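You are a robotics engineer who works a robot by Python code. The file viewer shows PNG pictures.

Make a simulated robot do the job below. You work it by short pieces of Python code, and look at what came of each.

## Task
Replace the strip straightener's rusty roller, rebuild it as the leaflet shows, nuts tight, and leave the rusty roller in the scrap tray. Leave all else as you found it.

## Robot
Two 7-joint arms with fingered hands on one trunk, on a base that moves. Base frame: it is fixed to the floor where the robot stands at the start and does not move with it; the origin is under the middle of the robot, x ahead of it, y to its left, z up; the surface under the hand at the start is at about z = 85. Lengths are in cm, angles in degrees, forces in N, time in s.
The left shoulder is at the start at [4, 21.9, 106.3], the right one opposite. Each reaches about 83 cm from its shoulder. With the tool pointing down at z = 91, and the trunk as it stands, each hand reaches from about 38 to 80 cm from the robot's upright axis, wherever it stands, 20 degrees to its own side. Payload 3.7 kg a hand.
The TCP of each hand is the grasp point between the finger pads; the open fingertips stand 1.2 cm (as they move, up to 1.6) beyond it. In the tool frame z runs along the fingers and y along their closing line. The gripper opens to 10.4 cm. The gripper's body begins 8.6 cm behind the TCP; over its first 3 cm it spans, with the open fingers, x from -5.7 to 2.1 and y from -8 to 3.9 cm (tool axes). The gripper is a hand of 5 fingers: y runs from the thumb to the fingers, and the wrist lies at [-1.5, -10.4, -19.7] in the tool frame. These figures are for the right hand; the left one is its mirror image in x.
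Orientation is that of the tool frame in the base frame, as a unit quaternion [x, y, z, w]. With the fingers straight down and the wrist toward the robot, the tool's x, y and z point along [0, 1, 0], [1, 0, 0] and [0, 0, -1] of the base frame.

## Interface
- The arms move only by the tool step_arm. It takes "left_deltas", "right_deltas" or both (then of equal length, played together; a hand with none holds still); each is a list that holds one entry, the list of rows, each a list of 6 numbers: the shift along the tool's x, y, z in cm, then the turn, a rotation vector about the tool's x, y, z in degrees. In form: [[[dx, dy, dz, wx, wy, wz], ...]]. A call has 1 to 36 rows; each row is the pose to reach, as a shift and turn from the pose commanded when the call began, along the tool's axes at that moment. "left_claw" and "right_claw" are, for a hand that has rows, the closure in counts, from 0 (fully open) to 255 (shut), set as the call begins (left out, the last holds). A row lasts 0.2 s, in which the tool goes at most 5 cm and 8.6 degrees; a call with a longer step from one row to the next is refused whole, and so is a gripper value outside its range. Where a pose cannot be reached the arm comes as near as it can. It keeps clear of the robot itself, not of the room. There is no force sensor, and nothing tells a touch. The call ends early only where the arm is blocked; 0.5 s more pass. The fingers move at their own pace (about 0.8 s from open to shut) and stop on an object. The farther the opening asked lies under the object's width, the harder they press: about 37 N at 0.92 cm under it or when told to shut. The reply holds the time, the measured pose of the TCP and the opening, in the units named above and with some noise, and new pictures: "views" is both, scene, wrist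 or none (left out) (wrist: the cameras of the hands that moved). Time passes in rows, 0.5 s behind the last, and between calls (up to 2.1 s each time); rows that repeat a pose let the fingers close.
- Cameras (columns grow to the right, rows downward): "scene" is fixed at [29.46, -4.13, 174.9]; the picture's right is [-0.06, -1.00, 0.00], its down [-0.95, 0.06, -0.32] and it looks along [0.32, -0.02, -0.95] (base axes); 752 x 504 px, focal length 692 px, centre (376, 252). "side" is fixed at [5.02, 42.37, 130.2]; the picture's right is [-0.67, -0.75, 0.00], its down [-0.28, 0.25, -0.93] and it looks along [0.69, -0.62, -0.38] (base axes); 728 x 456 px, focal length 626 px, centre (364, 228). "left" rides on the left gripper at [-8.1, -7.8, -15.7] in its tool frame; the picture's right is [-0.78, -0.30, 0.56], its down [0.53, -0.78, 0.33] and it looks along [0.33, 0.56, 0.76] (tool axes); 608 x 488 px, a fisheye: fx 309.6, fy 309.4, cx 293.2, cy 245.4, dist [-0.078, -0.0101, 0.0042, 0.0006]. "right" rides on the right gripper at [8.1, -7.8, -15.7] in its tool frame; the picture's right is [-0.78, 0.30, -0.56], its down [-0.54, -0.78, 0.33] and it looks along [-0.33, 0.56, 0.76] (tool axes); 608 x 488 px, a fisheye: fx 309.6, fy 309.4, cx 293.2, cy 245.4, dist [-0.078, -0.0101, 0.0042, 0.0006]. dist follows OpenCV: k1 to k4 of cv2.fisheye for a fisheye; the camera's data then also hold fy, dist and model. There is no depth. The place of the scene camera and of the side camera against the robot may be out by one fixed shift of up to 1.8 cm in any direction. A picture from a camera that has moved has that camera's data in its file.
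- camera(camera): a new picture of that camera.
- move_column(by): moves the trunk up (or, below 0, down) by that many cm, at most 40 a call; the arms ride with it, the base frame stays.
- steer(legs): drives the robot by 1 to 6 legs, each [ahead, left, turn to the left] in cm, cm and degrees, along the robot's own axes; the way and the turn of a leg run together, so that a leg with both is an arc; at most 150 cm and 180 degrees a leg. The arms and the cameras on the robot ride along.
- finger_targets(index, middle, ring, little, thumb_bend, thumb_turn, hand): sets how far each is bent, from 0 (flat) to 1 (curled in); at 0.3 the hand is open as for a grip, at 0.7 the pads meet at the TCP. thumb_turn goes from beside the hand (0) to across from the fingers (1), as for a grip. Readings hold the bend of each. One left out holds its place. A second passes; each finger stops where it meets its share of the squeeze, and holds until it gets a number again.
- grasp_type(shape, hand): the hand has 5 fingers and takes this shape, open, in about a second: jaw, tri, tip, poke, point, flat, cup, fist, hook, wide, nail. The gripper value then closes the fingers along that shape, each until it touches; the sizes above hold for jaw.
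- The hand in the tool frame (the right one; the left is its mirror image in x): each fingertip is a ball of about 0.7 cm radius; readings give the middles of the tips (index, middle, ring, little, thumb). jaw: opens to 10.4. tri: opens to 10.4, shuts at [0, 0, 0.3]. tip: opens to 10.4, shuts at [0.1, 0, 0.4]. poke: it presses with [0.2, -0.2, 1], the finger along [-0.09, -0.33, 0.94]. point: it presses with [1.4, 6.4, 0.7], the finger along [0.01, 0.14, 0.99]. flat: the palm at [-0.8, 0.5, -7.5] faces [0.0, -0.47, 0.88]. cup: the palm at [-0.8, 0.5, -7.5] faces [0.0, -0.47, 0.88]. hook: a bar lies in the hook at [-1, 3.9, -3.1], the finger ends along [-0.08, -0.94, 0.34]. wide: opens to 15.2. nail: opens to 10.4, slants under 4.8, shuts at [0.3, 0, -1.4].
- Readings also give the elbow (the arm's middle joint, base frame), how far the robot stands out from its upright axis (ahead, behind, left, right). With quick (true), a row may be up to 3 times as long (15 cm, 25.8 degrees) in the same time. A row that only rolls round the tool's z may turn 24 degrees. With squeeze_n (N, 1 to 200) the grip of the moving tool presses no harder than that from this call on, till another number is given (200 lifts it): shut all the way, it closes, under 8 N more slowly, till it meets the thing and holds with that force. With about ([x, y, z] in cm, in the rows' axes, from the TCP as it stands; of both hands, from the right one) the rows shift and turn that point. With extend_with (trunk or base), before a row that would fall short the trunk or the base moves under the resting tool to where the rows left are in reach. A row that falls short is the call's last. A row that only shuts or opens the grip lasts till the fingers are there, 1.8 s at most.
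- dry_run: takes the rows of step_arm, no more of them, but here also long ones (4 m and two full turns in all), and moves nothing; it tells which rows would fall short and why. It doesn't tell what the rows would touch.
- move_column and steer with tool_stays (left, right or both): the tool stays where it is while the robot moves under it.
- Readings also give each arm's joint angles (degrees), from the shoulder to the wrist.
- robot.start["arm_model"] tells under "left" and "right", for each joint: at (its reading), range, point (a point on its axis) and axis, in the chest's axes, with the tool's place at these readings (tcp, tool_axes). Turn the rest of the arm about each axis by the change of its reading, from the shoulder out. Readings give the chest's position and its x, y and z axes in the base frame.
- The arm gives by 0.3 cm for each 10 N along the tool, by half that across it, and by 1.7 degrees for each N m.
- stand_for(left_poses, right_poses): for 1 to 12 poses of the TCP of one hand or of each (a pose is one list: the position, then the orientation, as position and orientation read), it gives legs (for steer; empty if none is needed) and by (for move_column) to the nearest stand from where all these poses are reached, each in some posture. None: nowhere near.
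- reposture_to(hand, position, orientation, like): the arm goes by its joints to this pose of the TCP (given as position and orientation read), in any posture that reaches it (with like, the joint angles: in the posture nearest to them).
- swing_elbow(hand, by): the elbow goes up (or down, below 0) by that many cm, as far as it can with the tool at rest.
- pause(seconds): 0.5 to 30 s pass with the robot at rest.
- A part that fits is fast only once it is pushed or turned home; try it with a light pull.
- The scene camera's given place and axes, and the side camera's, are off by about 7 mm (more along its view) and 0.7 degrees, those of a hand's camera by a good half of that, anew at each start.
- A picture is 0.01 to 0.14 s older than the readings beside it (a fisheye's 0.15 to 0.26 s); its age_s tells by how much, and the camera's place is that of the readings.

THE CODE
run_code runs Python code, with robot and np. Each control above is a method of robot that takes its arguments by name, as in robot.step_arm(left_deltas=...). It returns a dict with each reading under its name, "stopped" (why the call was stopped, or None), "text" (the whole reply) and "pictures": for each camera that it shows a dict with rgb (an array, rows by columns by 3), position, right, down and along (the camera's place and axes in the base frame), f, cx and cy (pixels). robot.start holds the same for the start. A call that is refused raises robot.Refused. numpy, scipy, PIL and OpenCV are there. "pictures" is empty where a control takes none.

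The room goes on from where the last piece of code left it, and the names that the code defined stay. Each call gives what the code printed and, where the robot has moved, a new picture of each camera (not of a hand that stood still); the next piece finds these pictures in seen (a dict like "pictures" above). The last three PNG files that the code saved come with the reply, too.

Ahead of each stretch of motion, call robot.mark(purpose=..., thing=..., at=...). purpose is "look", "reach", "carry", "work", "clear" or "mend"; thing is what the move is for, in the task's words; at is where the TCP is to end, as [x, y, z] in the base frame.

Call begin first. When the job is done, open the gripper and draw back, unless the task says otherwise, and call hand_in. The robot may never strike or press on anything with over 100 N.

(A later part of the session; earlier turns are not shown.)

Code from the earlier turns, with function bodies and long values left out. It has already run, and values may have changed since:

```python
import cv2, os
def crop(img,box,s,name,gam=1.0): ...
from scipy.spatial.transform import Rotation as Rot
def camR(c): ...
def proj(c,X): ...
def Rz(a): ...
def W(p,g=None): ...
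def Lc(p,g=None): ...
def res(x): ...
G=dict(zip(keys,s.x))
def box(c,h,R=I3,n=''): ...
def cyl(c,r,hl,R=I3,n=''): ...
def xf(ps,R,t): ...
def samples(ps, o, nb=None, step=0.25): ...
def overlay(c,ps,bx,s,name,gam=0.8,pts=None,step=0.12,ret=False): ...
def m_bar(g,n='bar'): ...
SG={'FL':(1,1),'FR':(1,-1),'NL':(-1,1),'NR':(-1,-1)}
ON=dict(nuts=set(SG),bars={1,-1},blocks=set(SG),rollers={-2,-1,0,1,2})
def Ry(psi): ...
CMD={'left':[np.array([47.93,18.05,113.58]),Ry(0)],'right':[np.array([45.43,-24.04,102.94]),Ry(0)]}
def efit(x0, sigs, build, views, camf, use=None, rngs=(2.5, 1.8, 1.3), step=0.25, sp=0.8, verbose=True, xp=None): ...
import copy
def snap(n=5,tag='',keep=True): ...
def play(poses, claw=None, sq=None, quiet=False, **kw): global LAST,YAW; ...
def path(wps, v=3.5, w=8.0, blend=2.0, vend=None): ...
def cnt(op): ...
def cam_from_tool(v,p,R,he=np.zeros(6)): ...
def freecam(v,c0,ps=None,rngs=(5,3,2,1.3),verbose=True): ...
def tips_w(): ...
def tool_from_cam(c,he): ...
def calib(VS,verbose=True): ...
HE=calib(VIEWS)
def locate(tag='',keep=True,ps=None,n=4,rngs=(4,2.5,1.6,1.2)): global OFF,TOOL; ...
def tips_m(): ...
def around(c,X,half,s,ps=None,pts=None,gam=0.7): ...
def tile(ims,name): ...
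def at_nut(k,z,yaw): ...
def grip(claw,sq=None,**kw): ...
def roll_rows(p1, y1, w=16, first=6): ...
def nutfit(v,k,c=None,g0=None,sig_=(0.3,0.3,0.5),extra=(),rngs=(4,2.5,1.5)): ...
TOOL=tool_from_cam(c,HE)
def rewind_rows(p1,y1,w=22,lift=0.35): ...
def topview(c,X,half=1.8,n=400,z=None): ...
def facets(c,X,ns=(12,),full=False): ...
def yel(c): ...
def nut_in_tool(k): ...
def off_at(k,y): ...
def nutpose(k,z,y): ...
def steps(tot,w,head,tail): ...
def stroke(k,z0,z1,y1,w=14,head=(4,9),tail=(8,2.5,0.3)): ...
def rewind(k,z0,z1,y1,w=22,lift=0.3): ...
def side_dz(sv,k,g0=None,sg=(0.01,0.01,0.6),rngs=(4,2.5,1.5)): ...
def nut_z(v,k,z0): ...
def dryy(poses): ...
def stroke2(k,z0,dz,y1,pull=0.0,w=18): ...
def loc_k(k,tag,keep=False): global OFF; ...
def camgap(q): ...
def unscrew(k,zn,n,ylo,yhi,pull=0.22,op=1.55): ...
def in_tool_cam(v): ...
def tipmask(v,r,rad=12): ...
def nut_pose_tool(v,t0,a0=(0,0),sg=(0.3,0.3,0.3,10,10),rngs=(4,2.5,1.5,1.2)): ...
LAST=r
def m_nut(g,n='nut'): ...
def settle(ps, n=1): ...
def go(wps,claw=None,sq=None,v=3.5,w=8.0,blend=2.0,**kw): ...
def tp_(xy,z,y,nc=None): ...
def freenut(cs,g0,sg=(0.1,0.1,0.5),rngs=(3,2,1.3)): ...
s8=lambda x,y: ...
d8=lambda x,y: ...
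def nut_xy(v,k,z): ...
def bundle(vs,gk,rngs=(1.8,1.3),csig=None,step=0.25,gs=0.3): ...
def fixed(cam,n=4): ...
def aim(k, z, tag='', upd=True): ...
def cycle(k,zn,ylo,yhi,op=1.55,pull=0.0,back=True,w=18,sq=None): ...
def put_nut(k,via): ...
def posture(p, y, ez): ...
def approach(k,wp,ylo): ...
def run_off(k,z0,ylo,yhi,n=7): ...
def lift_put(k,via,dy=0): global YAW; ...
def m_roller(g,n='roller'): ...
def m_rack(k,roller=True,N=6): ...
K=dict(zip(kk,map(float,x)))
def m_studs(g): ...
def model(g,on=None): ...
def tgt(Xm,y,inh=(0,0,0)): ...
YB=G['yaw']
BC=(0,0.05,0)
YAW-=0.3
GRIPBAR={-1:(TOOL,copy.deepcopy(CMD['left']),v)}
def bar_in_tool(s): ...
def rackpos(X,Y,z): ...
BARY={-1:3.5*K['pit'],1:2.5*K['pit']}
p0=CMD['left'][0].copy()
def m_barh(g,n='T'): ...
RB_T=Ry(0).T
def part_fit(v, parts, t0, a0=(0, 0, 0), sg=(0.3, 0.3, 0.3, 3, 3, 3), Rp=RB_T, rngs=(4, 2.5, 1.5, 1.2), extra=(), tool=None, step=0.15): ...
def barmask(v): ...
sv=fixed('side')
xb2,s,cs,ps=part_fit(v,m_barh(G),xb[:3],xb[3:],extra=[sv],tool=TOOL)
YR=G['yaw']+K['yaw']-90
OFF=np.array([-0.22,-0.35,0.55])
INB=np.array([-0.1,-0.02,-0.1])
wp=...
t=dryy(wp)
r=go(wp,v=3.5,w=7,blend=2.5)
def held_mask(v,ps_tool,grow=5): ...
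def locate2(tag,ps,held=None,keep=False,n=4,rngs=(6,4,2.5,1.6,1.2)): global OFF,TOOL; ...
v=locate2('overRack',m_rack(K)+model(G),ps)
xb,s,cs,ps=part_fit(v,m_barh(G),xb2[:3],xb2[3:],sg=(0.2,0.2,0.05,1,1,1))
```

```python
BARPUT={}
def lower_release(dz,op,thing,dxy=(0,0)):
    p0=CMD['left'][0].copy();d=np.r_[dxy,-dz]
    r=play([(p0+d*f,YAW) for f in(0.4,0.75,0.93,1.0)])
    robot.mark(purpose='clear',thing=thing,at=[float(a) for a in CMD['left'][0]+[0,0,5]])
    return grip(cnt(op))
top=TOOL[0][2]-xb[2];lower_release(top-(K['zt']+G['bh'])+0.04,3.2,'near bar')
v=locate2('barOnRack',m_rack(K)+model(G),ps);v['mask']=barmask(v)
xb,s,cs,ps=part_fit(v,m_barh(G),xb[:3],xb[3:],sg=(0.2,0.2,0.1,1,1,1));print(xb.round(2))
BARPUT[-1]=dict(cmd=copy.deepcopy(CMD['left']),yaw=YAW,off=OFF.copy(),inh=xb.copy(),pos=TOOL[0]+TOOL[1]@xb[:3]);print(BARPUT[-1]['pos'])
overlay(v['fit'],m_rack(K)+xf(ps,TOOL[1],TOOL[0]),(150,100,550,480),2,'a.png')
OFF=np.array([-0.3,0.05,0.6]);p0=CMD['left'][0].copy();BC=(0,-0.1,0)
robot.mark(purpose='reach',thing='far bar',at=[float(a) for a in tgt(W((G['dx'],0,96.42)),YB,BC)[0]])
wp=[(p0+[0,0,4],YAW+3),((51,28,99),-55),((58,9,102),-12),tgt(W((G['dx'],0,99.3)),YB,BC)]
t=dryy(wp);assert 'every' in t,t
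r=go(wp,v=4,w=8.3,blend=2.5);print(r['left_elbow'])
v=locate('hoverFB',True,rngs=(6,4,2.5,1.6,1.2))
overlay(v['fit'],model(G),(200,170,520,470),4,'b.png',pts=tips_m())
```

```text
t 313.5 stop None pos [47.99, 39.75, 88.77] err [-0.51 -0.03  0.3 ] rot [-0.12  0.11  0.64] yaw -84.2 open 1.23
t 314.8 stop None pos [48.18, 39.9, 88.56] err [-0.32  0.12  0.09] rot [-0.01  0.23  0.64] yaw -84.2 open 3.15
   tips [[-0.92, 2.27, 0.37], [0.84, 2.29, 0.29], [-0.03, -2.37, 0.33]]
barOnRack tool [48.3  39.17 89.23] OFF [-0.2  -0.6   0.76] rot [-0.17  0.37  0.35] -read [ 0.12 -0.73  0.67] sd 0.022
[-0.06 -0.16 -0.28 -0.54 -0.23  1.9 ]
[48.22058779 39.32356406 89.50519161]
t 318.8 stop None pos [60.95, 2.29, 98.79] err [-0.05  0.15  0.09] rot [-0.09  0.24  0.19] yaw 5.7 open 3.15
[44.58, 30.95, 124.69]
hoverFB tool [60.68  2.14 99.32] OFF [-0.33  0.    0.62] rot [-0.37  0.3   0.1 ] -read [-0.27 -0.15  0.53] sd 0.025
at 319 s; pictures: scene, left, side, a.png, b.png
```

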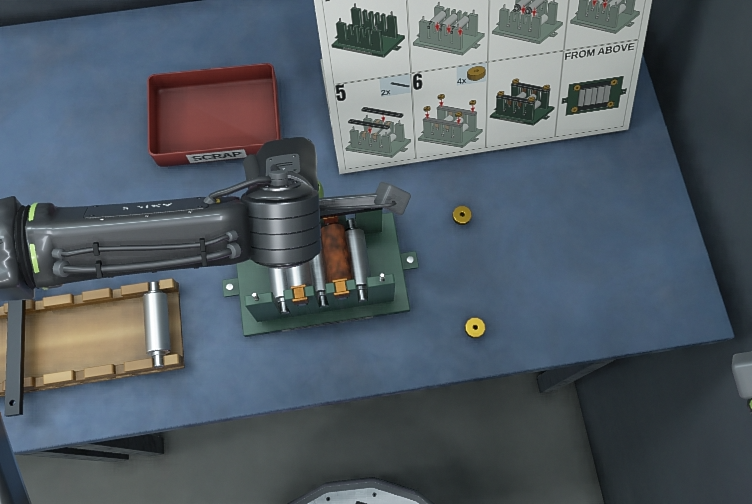

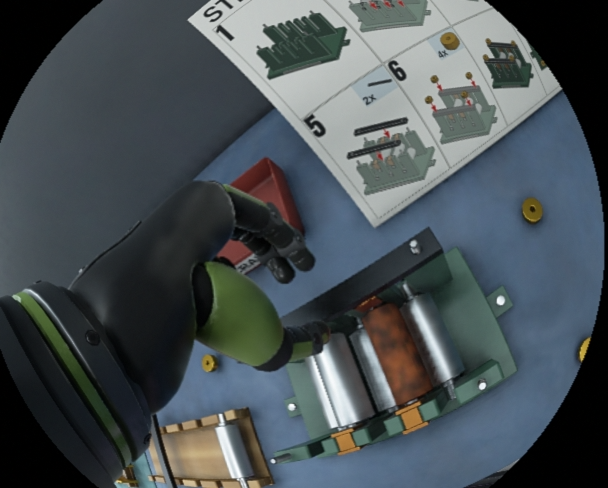

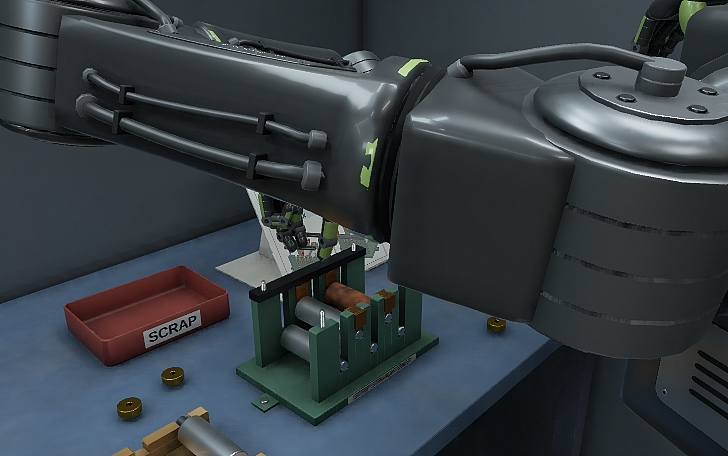

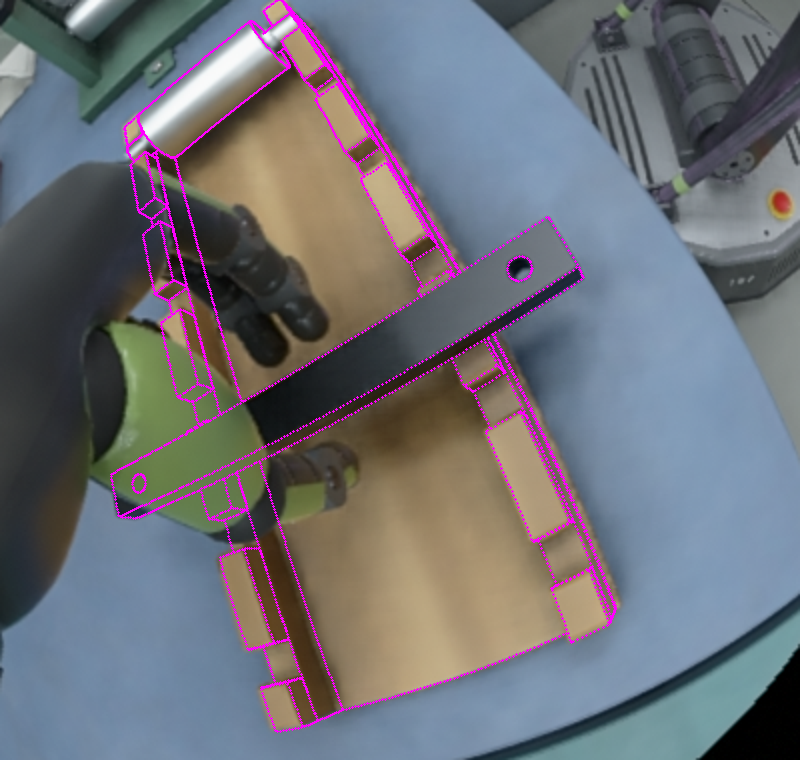

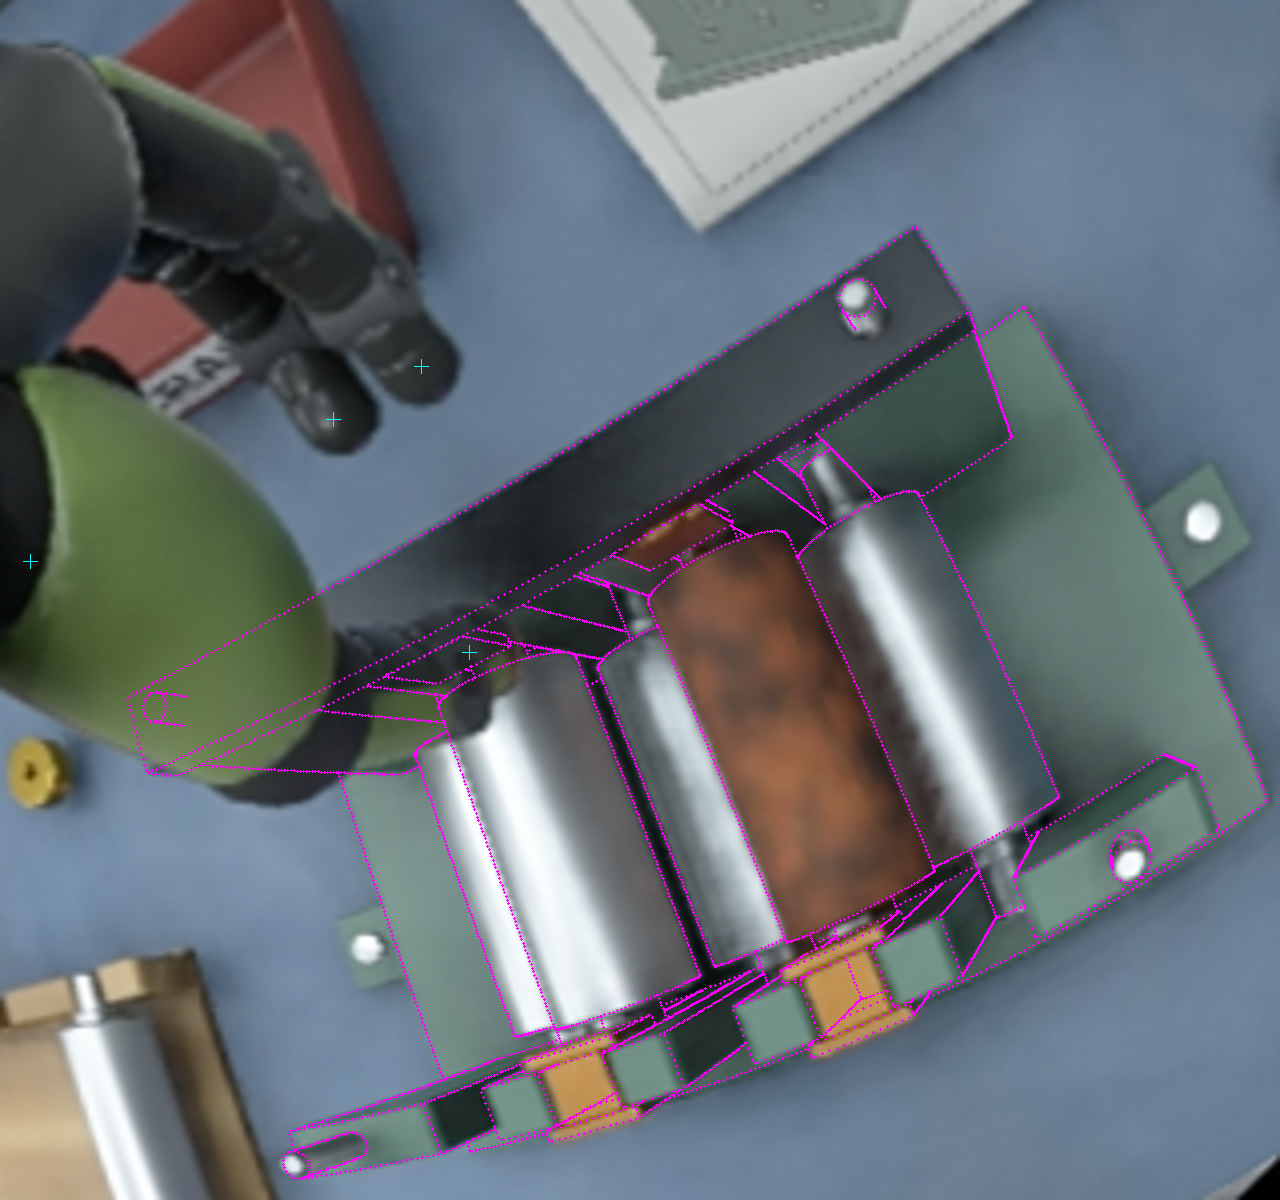

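```python
K['zt']=88.58
r=go([tgt(W((G['dx'],0,96.42)),YB,BC)],v=1.5)
r=grip(cnt(1.1))
v=locate('gripFB',True);GRIPBAR[1]=(TOOL,copy.deepcopy(CMD['left']),v);t0=bar_in_tool(1);print(t0)
robot.mark(purpose='carry',thing='far bar',at=[float(a) for a in rackpos(0,BARY[1],88.7)])
p0=CMD['left'][0].copy()
r=play([(p0+[0,0,z],YAW) for z in(0.2,0.6,1.1,1.7,2.3,2.8,2.98,3.0)]);print(r['left_fingertips'])
ON['bars']-={1}
ps=xf(m_barh(G),RB_T,t0);v=locate2('liftFB',model(G),ps);v['mask']=barmask(v);sv=fixed('side')
xb,s,cs,ps=part_fit(v,m_barh(G),t0,extra=[sv],tool=TOOL);print(xb.round(2),s.round(2))
overlay(cs[0],ps,(200,180,520,480),4,'a.png')
tile([around(sv,W((G['dx'],2,97.5)),80,6,xf(ps,TOOL[1],TOOL[0]))],'b.png')
```

```text
t 320.0 stop None pos [60.97, 2.44, 95.78] err [-0.06  0.25 -0.02] rot [-0.09  0.24  0.19] yaw 5.7 open 3.15
t 321.3 stop None pos [60.84, 2.44, 95.68] err [-0.19  0.25 -0.12] rot [-0.09  0.24  0.11] yaw 5.7 open 1.43
   tips [[-0.87, 1.28, 0.22], [1.0, 1.28, 0.37], [-0.01, -1.39, 0.19]]
gripFB tool [60.61  2.4  96.22] OFF [-0.42  0.21  0.43] rot [-0.09  0.03  0.03] -read [-0.23 -0.04  0.54] sd 0.022
[-0.21798558 -0.02781741 -0.33509116]
t 323.2 stop None pos [61.03, 2.38, 98.75] err [-0.    0.19 -0.05] rot [-0.09  0.24  0.19] yaw 5.7 open 1.44
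[[-0.85, 1.38, 0.27], [0.81, 1.43, 0.38], [2.48, -0.52, -6.46], [3.7, -0.57, -6.96], [-0.01, -1.41, 0.33]]
liftFB tool [60.71  2.45 99.27] OFF [-0.32  0.26  0.47] rot [-0.43  0.35  0.17] -read [-0.32  0.07  0.52] sd 0.027
[-0.27 -0.03 -0.39  0.59  3.29 -0.76] [0.01 0.01 0.01 0.31 0.07 0.08]
at 323 s; pictures: scene, left, side, a.png, b.png
```

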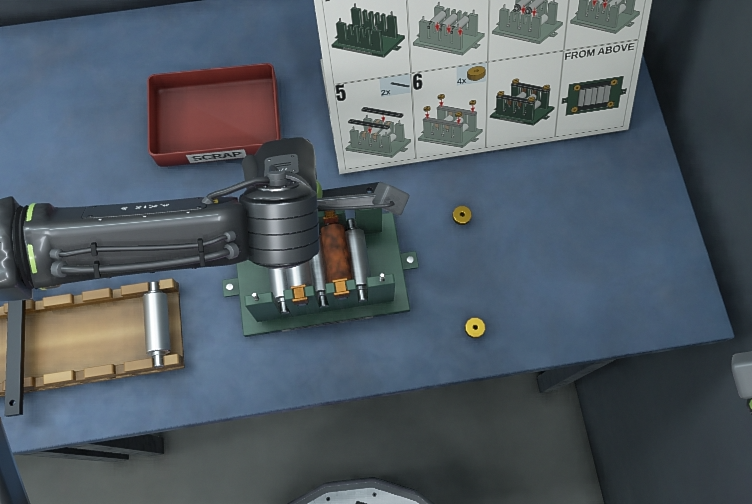

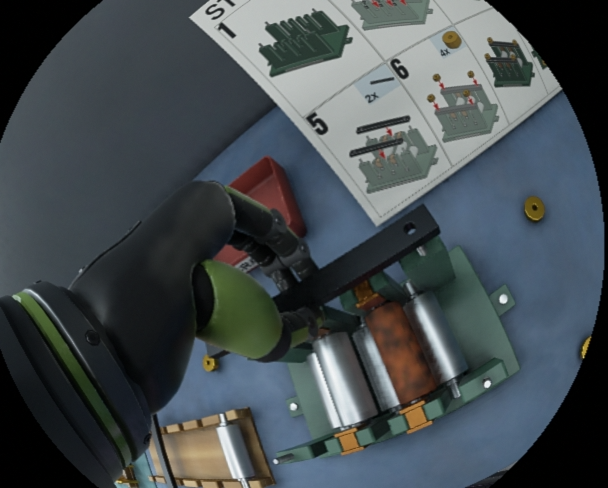

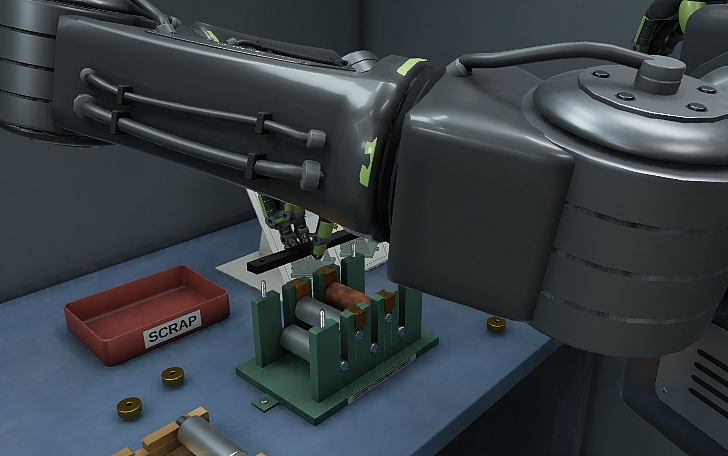

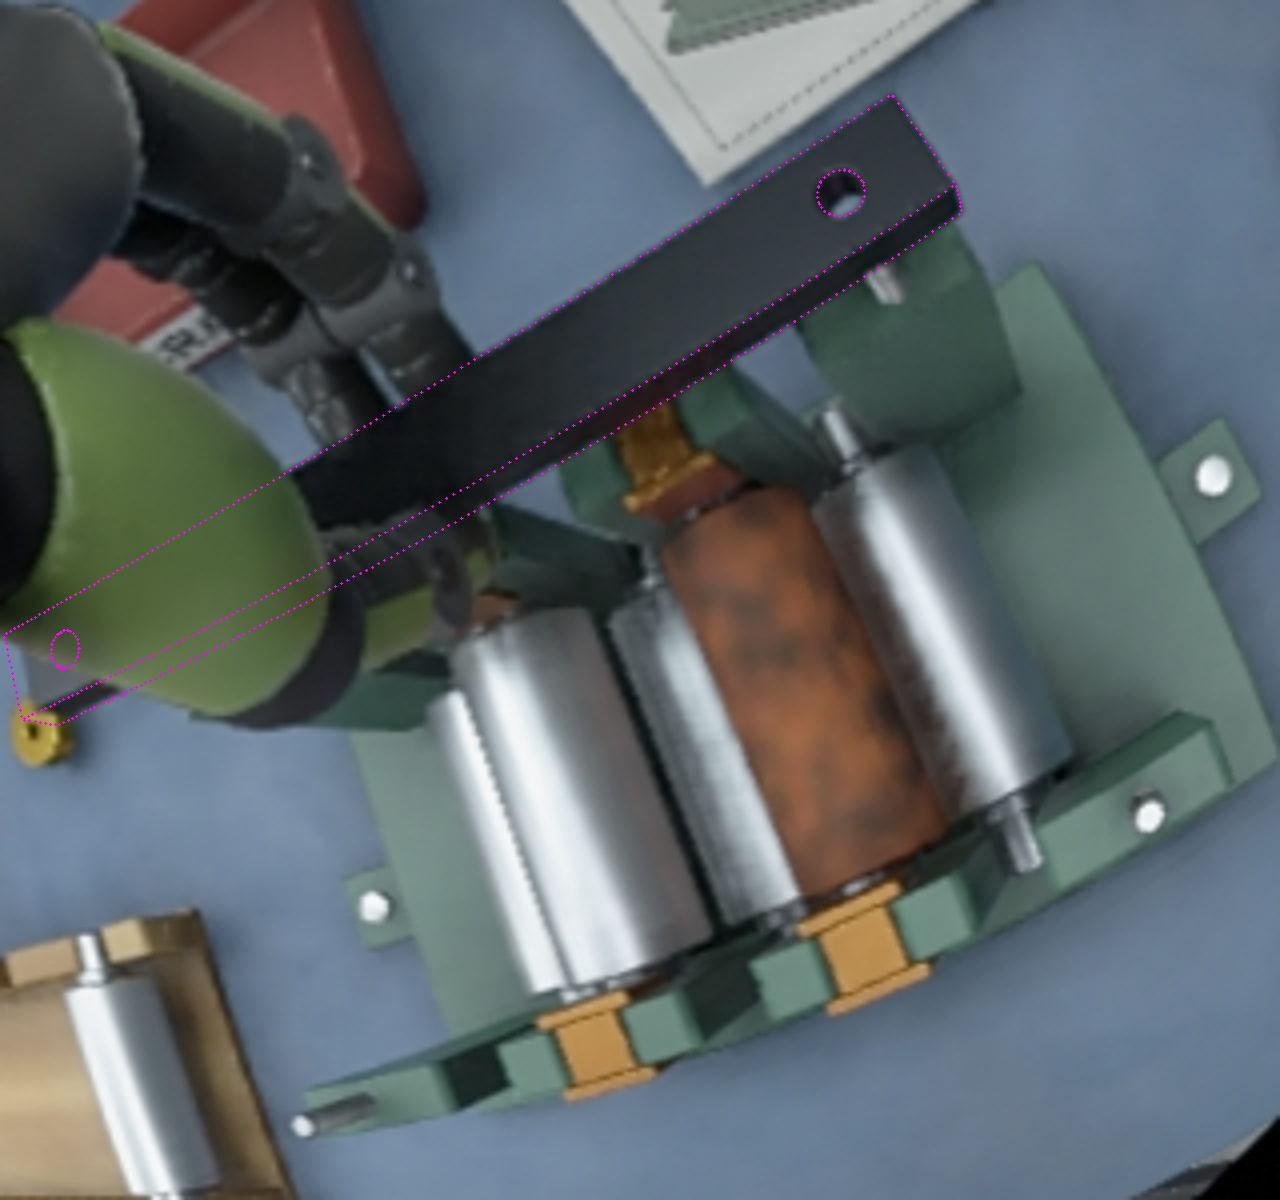

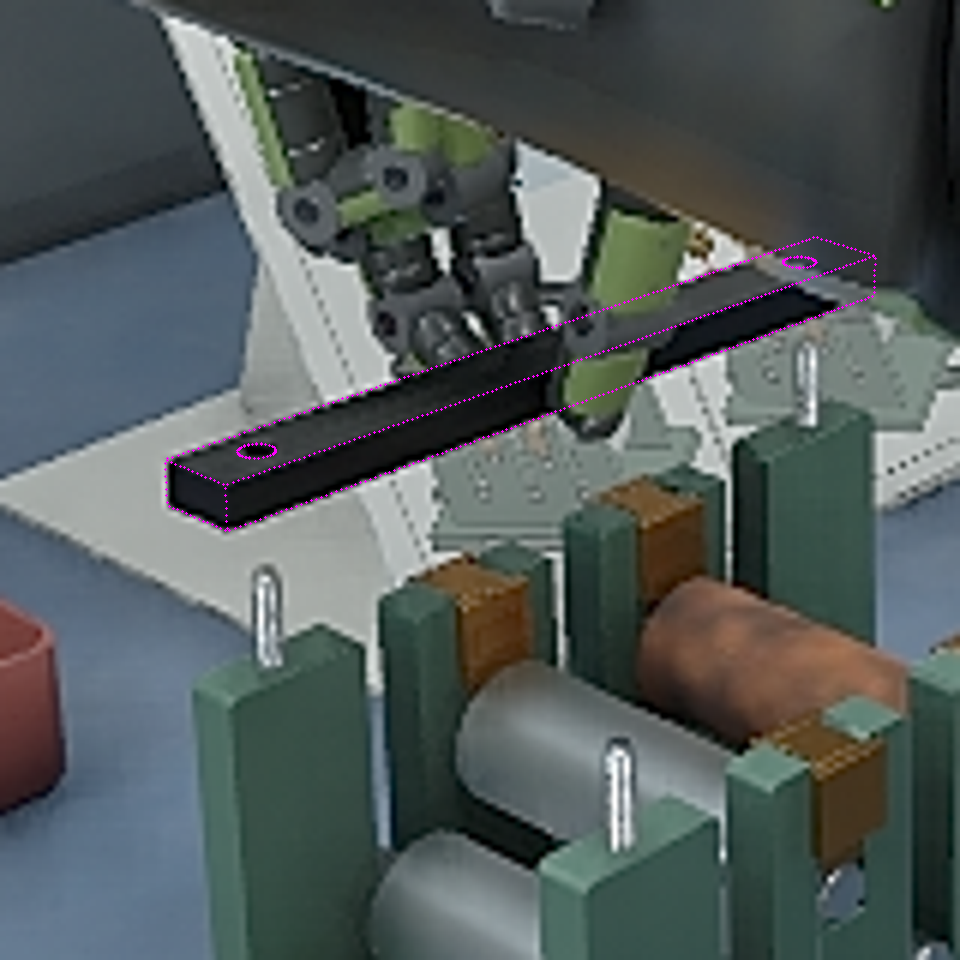

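```python
OFF=np.array([-0.2,-0.5,0.72]);INB=xb[:3].copy()
wp=[((59,7,101.5),-5),((51,25,99),-65),tgt(rackpos(0,BARY[1],K['zt']+G['bh']+4.5),YR,INB),tgt(rackpos(0,BARY[1],K['zt']+G['bh']+1.2),YR,INB)]
t=dryy(wp);assert 'every' in t,t
r=go(wp,v=3.5,w=7,blend=2.5);print(r['left_elbow'],r['left_fingertips'])
def bar_on_rack(s): return xf(m_bar(G,'rb'),Rz(YR-BARPUT[s]['inh'][5]),np.r_[BARPUT[s]['pos'][:2],K['zt']+G['bh']])
v=locate2('overRack',m_rack(K)+model(G)+bar_on_rack(-1),ps)
v['mask']=barmask(v);xb,s,cs,ps=part_fit(v,m_barh(G),xb[:3],xb[3:],sg=(0.2,0.2,0.05,1,1,1));print(xb.round(2))
overlay(v['fit'],m_rack(K)+bar_on_rack(-1)+xf(ps,TOOL[1],TOOL[0]),(150,100,550,480),2,'a.png')
top=TOOL[0][2]-xb[2];dz=top-(K['zt']+G['bh'])+0.04;print(dz,Lc(TOOL[0]+TOOL[1]@xb[:3])-Lc(rackpos(0,BARY[1],0)))
assert 0.8<dz<1.7
lower_release(dz,3.2,'far bar')
v=locate2('barOnRack',m_rack(K)+model(G)+bar_on_rack(-1),ps);v['mask']=barmask(v)
xb,s,cs,ps=part_fit(v,m_barh(G),xb[:3],[0,0,xb[5]],sg=(0.2,0.2,0.1,1,1,1),rngs=(6,4,2.5,1.5,1.2));print(xb.round(2))
BARPUT[1]=dict(cmd=copy.deepcopy(CMD['left']),yaw=YAW,off=OFF.copy(),inh=xb.copy(),pos=TOOL[0]+TOOL[1]@xb[:3]);print(BARPUT[1]['pos'])
overlay(v['fit'],m_rack(K)+xf(ps,TOOL[1],TOOL[0]),(150,100,550,480),2,'b.png')
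```

```text
t 327.6 stop None pos [48.77, 35.18, 89.58] err [-0.37  0.12 -0.  ] rot [0.22 0.13 0.75] yaw -84.2 open 1.46
[21.14, 50.88, 118.57] [[-0.89, 1.36, 0.39], [0.88, 1.35, 0.33], [2.48, -0.52, -6.46], [3.7, -0.57, -6.96], [0.17, -1.33, 0.23]]
overRack tool [48.97 34.73 90.27] OFF [-0.17 -0.33  0.69] rot [-0.16  0.1   0.4 ] -read [ 0.2  -0.45  0.69] sd 0.021
[-0.23  0.02 -0.35  1.19  4.15 -0.6 ]
1.1736300973583207 [8.27938219e-02 1.17516497e-01 9.06217687e+01]
t 328.6 stop None pos [48.75, 35.24, 88.59] err [-0.39  0.18  0.18] rot [0.11 0.12 0.75] yaw -84.2 open 1.47
t 329.9 stop None pos [48.69, 35.23, 88.56] err [-0.45  0.17  0.15] rot [0.22 0.13 0.64] yaw -84.2 open 3.25
   tips [[-1.05, 2.29, 0.46], [0.86, 2.29, 0.35], [-0.06, -2.46, 0.33]]
barOnRack tool [48.97 34.57 89.1 ] OFF [-0.17 -0.49  0.69] rot [-0.18  0.15  0.4 ] -read [ 0.28 -0.66  0.54] sd 0.019
[-0.15  0.12 -0.37 -0.5  -0.46  0.27]
[48.84139564 34.43346941 89.46847959]
at 330 s; pictures: scene, left, side, a.png, b.png
```

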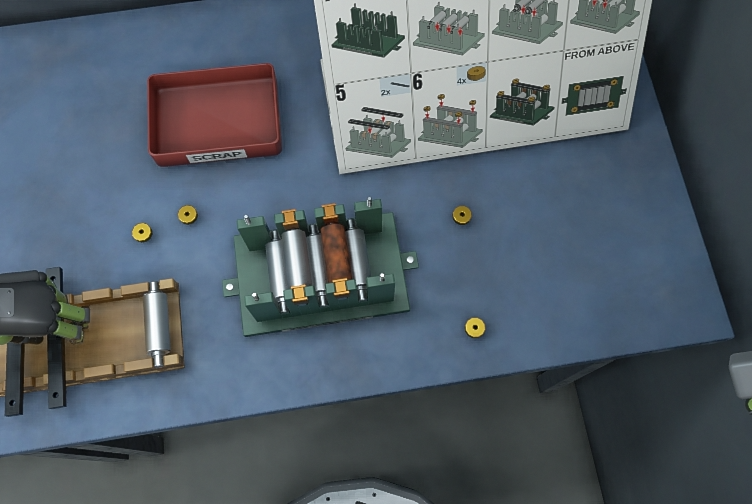

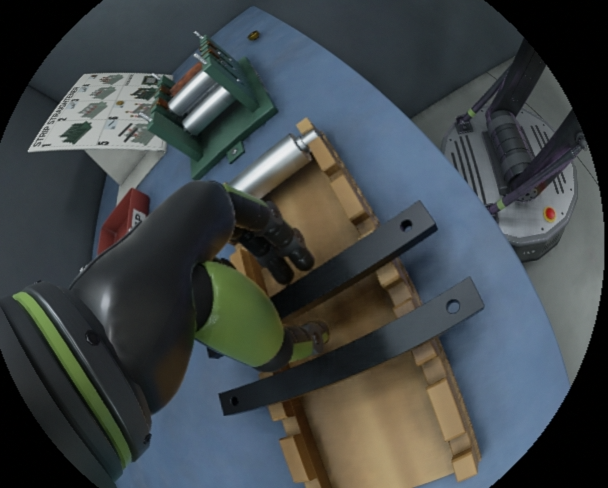

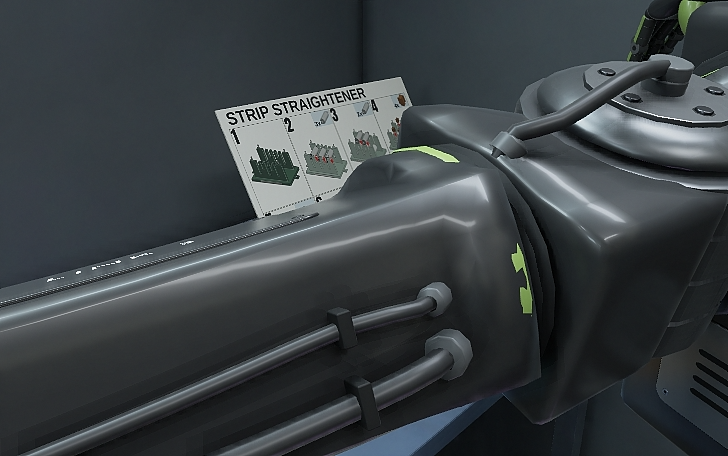

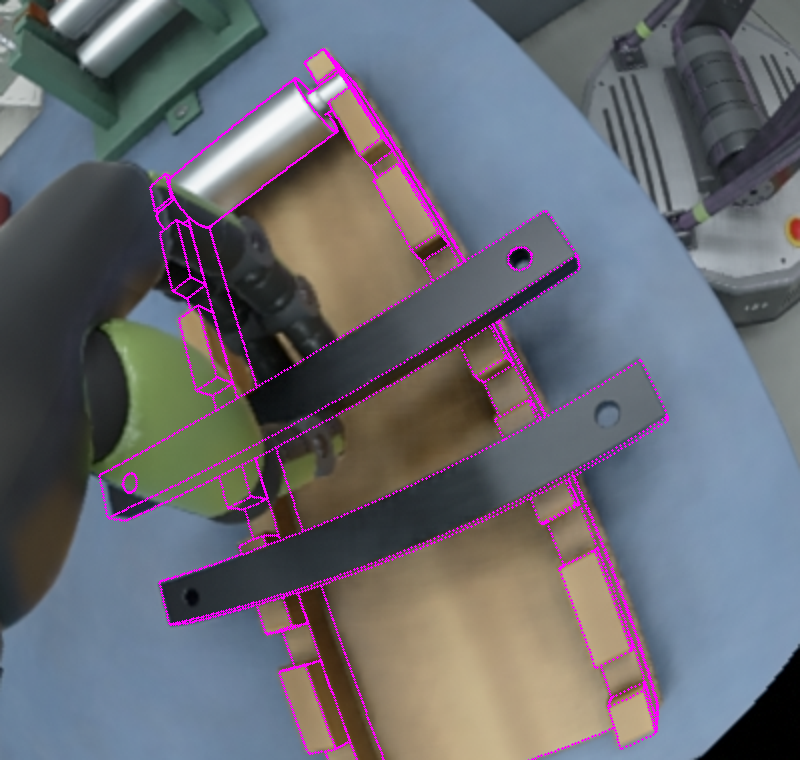

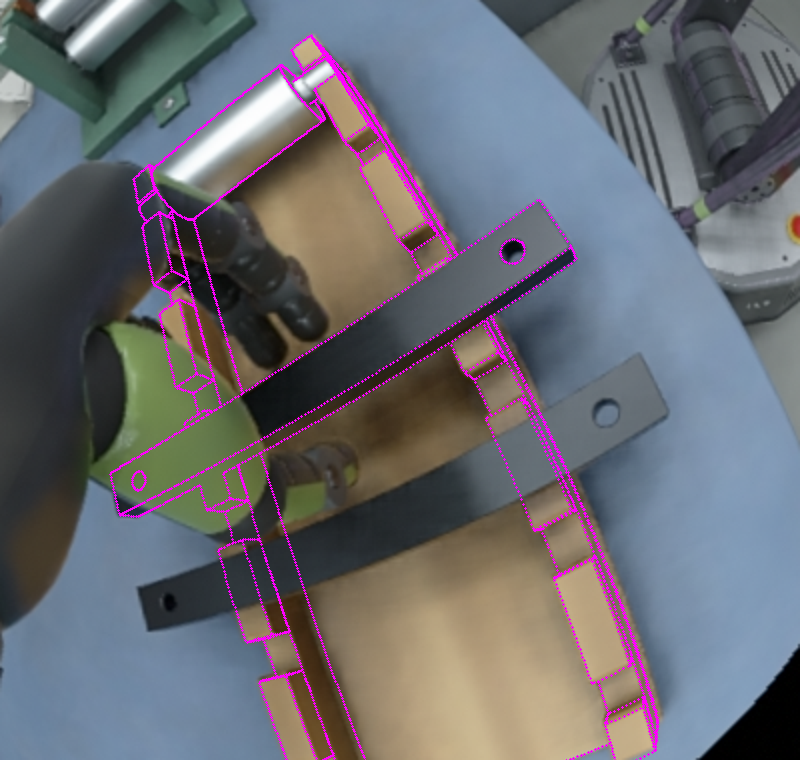

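```python
scv=fixed('scene',10);crop(scv['rgb'],(255,190,385,320),9,'a.png',0.8)
OFF=np.array([-0.2,0.1,0.52]);p0=CMD['left'][0].copy()
def blockpos(k,dz=0): return W((SG[k][0]*G['dx'],SG[k][1]*G['pit'],G['zt']-G['bh']+dz))
robot.mark(purpose='reach',thing='near block',at=[float(a) for a in blockpos('NR',-0.35)-OFF])
wp=[(p0+[0,0,4],YAW+3),((50,24,99),-55),((51,8,102),-12),tgt(blockpos('NR',5.5),YB)]
t=dryy(wp);assert 'every' in t,t
r=go(wp,v=4,w=8.3,blend=2.5);print(r['left_elbow'])
LAST=r=robot.grasp_type(shape='tip',hand='left');print(r['left_fingertips'],r['left_opening'])
r=go([tgt(blockpos('NR',2.2),YB)],cnt(3.2),v=1.2);print(r['left_fingertips'])
v=locate('hoverNRblock',True,rngs=(6,4,2.5,1.6,1.2))
overlay(v['fit'],model(G),(230,170,490,400),4.5,'b.png',pts=tips_m())
```

```text
t 333.9 stop None pos [51.39, -1.21, 100.57] err [-0.08  0.12 -0.06] rot [-0.18  0.32  0.35] yaw 5.7 open 3.25
[45.73, 27.93, 125.47]
[[0.02, 5.8, 0.16], [0.95, -0.46, -4.4], [2.55, -0.69, -5.59], [3.69, -0.87, -6.21], [0.0, -5.88, 0.26]] 9.92
t 336.4 stop None pos [51.22, -1.32, 97.31] err [-0.25  0.01 -0.02] rot [-0.1   0.4   0.43] yaw 5.7 open 3.02
[[0.03, 2.1, 0.39], [0.93, -0.43, -4.74], [2.56, -0.68, -5.48], [3.55, -0.88, -6.23], [-0.01, -2.34, 0.28]]
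hoverNRblock tool [51.29 -1.17 97.88] OFF [-0.18  0.16  0.55] rot [-0.15  0.33  0.26] -read [0.07 0.15 0.57] sd 0.036
at 336 s; pictures: scene, left, side, a.png, b.png
```

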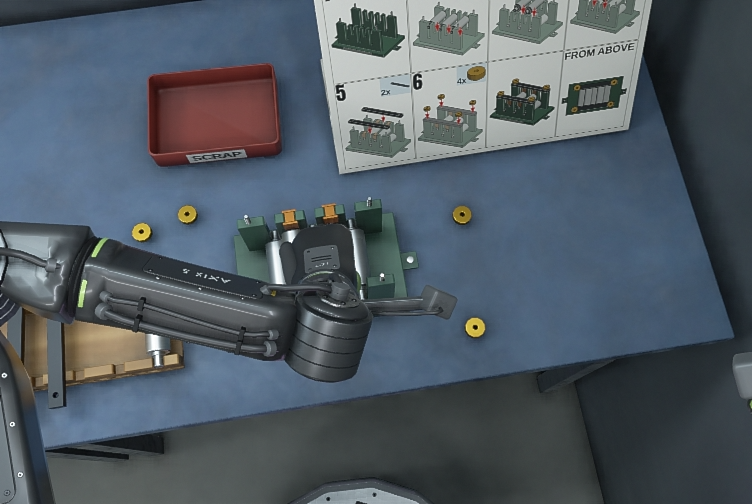

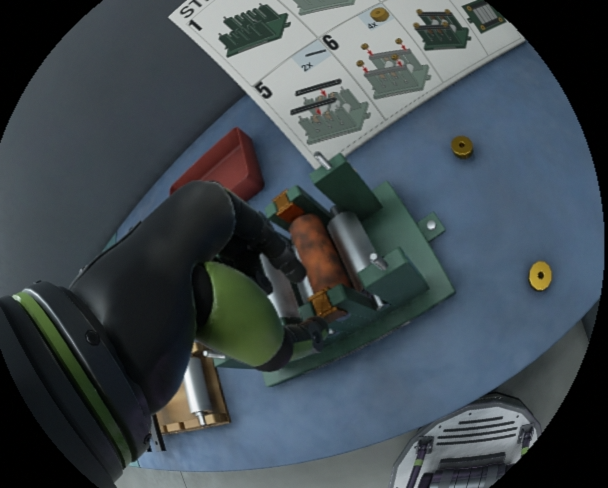

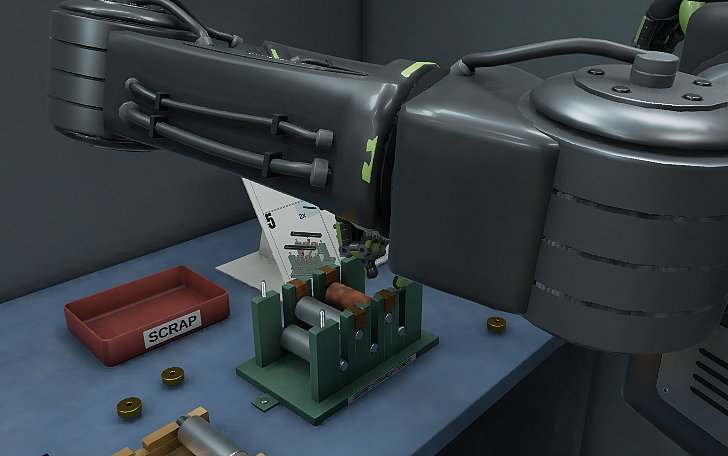

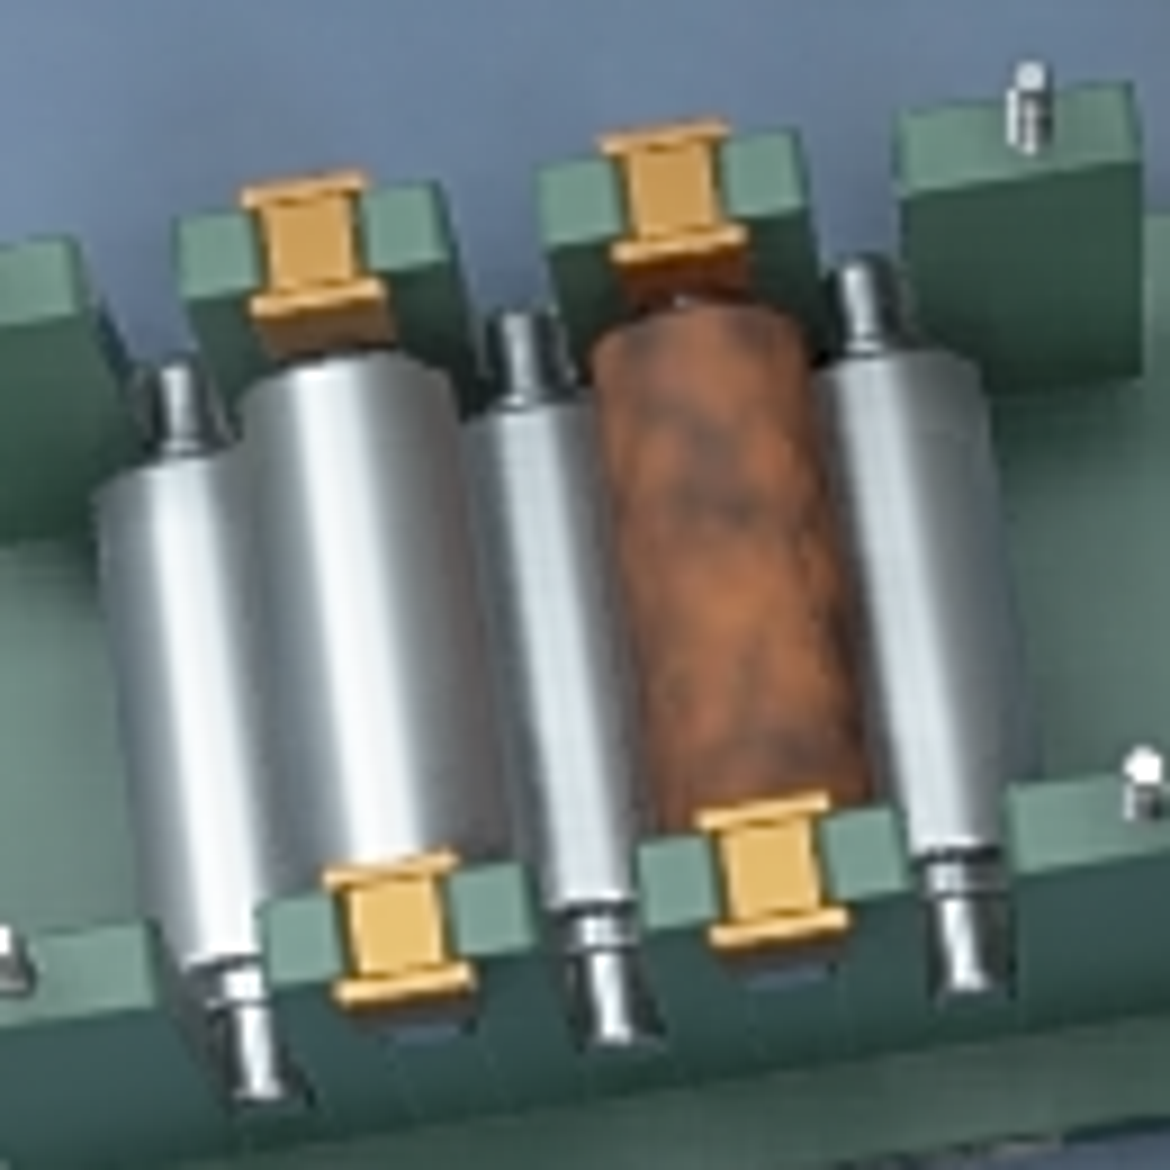

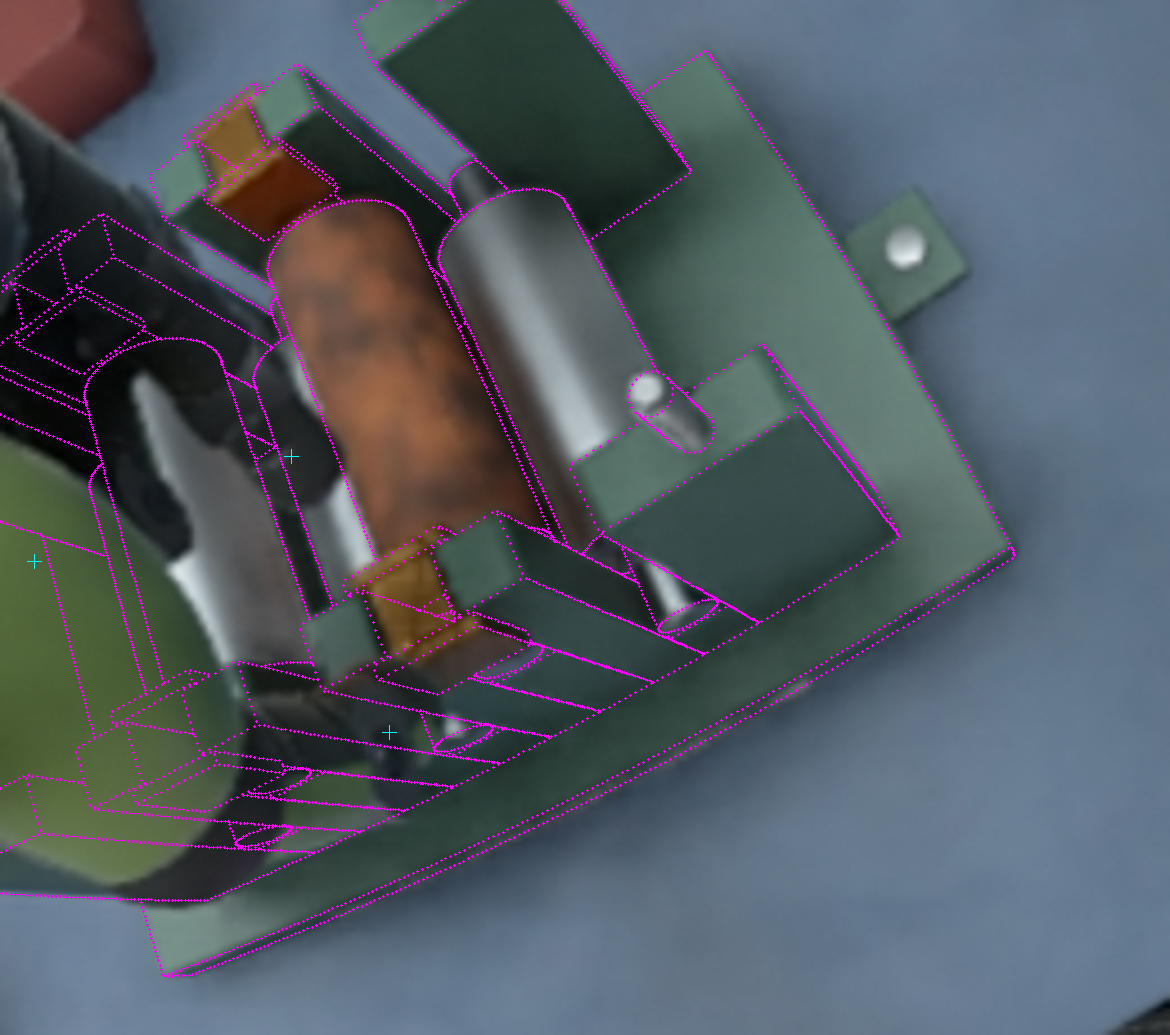

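```python
def fold(rv):
    global YAW
    CMD['left'][1]=Rot.from_rotvec(rv,degrees=True).as_matrix()@CMD['left'][1];YAW+=rv[2]
fold([-0.1,0.25,0.25])
G['kc']=2.54;G['kcw']=0.57
def m_block(g,n='block'):
    t=(g['kt']-0.61)/2
    return [box((s*(g['kt']-t),0,-g['kh']/2),(t,g['kw'],g['kh']/2),n=n) for s in(-1,1)]+[box((0,0,-g['kc']/2),(0.61,g['kcw'],g['kc']/2),n=n)]
PC=(0,-0.07,0)
r=go([tgt(blockpos('NR',-0.35),YB,PC)],v=1.3)
r=grip(cnt(1.2))
v=locate('gripNRblock',True);t0=(blockpos('NR')-TOOL[0])@TOOL[1];print(t0)
GRIPBLK={'NR':(TOOL,copy.deepcopy(CMD['left']),v)}
sv=fixed('side')
tile([around(v['fit'],blockpos('NR'),50,6,None,tips_m()),around(sv,blockpos('NR'),50,6,None,tips_m())],'a.png')
```

```text
t 337.7 stop None pos [51.47, -1.25, 94.78] err [-0.05  0.13  0.03] rot [0.   0.   0.43] yaw 5.7 open 3.1
t 339.0 stop None pos [51.37, -1.25, 94.77] err [-0.15  0.13  0.02] rot [0.   0.   0.43] yaw 5.7 open 1.54
   tips [[-0.37, 1.18, 0.31], [0.94, -0.3, -5.21], [0.03, -1.45, 0.23]]
gripNRblock tool [51.4  -1.18 95.32] OFF [-0.12  0.2   0.57] rot [-0.22 -0.11  0.29] -read [0.03 0.07 0.55] sd 0.031
[-0.03287513 -0.13532693 -0.32675671]
at 339 s; pictures: scene, left, side, a.png
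```

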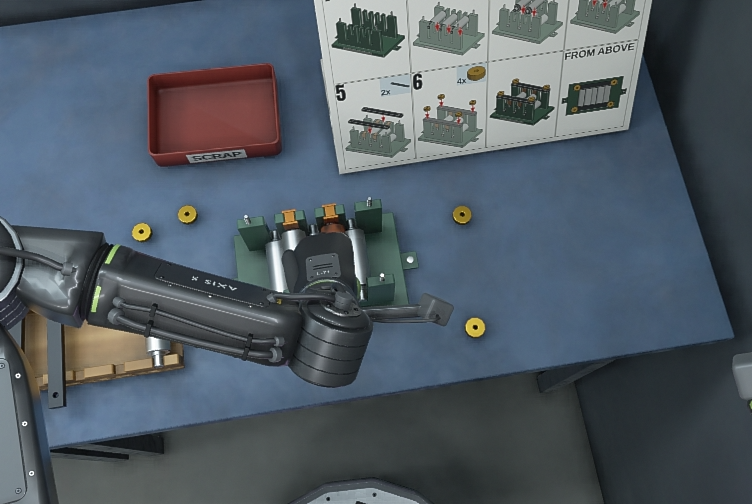

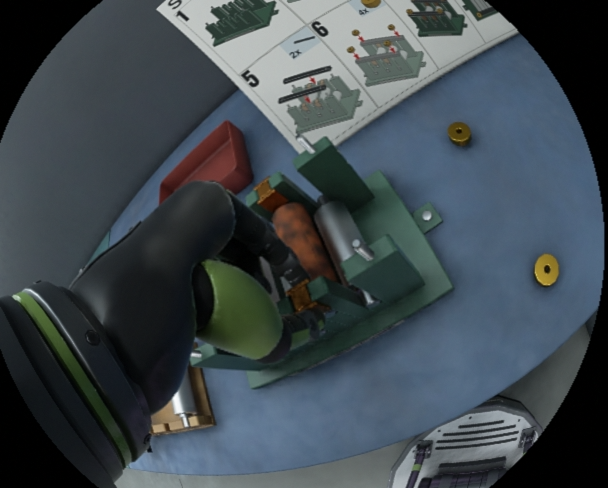

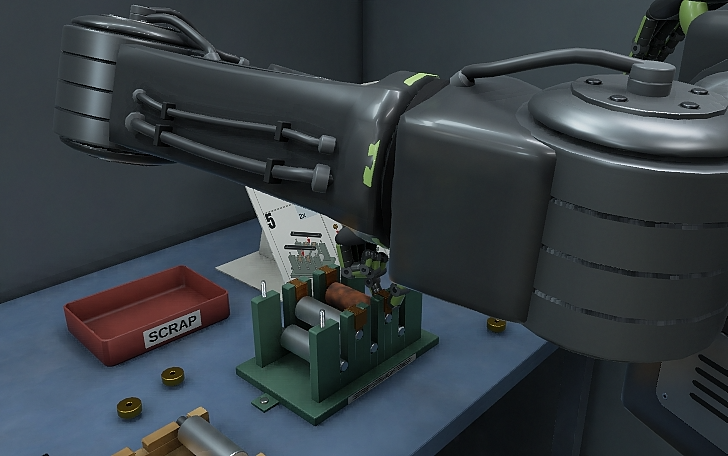

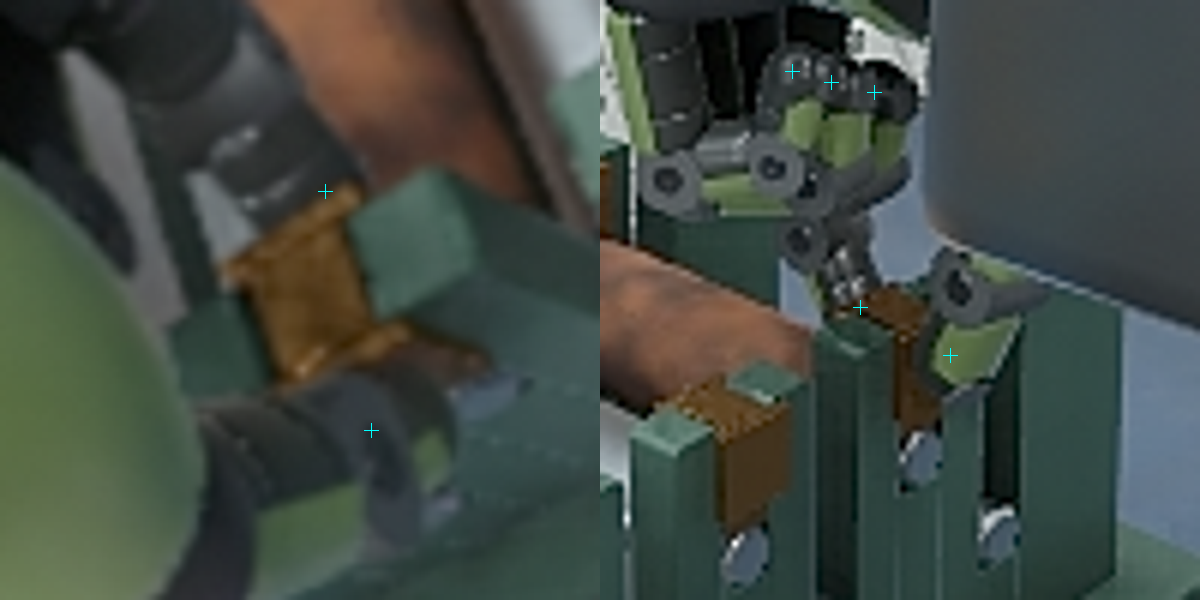

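```python
BLKXY={'NR':np.array([55.,-17.5]),'FR':np.array([55.5,-23.5])}
robot.mark(purpose='carry',thing='near block',at=[55,-23.5,87.1])
p0=CMD['left'][0].copy()
r=play([(p0+[0,0,z],YAW) for z in(0.2,0.7,1.4,2.2,3.0,3.6,3.85,3.9)]);print(r['left_fingertips'])
ON['blocks']-={'NR'}
ps=xf(m_block(G,'T'),RB_T,t0);v=locate2('liftBlk',model(G),ps);v['mask']=tipmask(v,v['r'],11);sv=fixed('side')
xk,s,cs,ps=part_fit(v,m_block(G,'T'),t0,sg=(0.3,0.3,0.1,5,5,8),step=0.08);print(xk.round(2),s.round(2))
tile([around(cs[0],t0+[0,0,0.8],40,8,ps),around(cs[0],t0+[0,0,0.8],40,8)],'a.png')
tile([around(sv,blockpos('NR',2),40,8,xf(ps,TOOL[1],TOOL[0])),around(sv,blockpos('NR',2),40,8)],'b.png')
```

```text
t 341.1 stop None pos [51.35, -1.27, 98.62] err [-0.17  0.11 -0.03] rot [-0.16 -0.01  0.43] yaw 5.7 open 1.5
[[-0.11, 1.31, 0.39], [0.87, -0.24, -5.98], [2.47, -0.41, -6.61], [3.68, -0.47, -7.06], [0.03, -1.45, 0.23]]
liftBlk tool [51.4  -1.17 99.18] OFF [-0.13  0.21  0.53] rot [-0.18 -0.06  0.3 ] -read [0.05 0.1  0.56] sd 0.041
[-0.16 -0.14 -0.34 -1.92  3.78  5.59] [0.04 0.04 0.07 0.62 0.49 0.55]
at 341 s; pictures: scene, left, side, a.png, b.png
```

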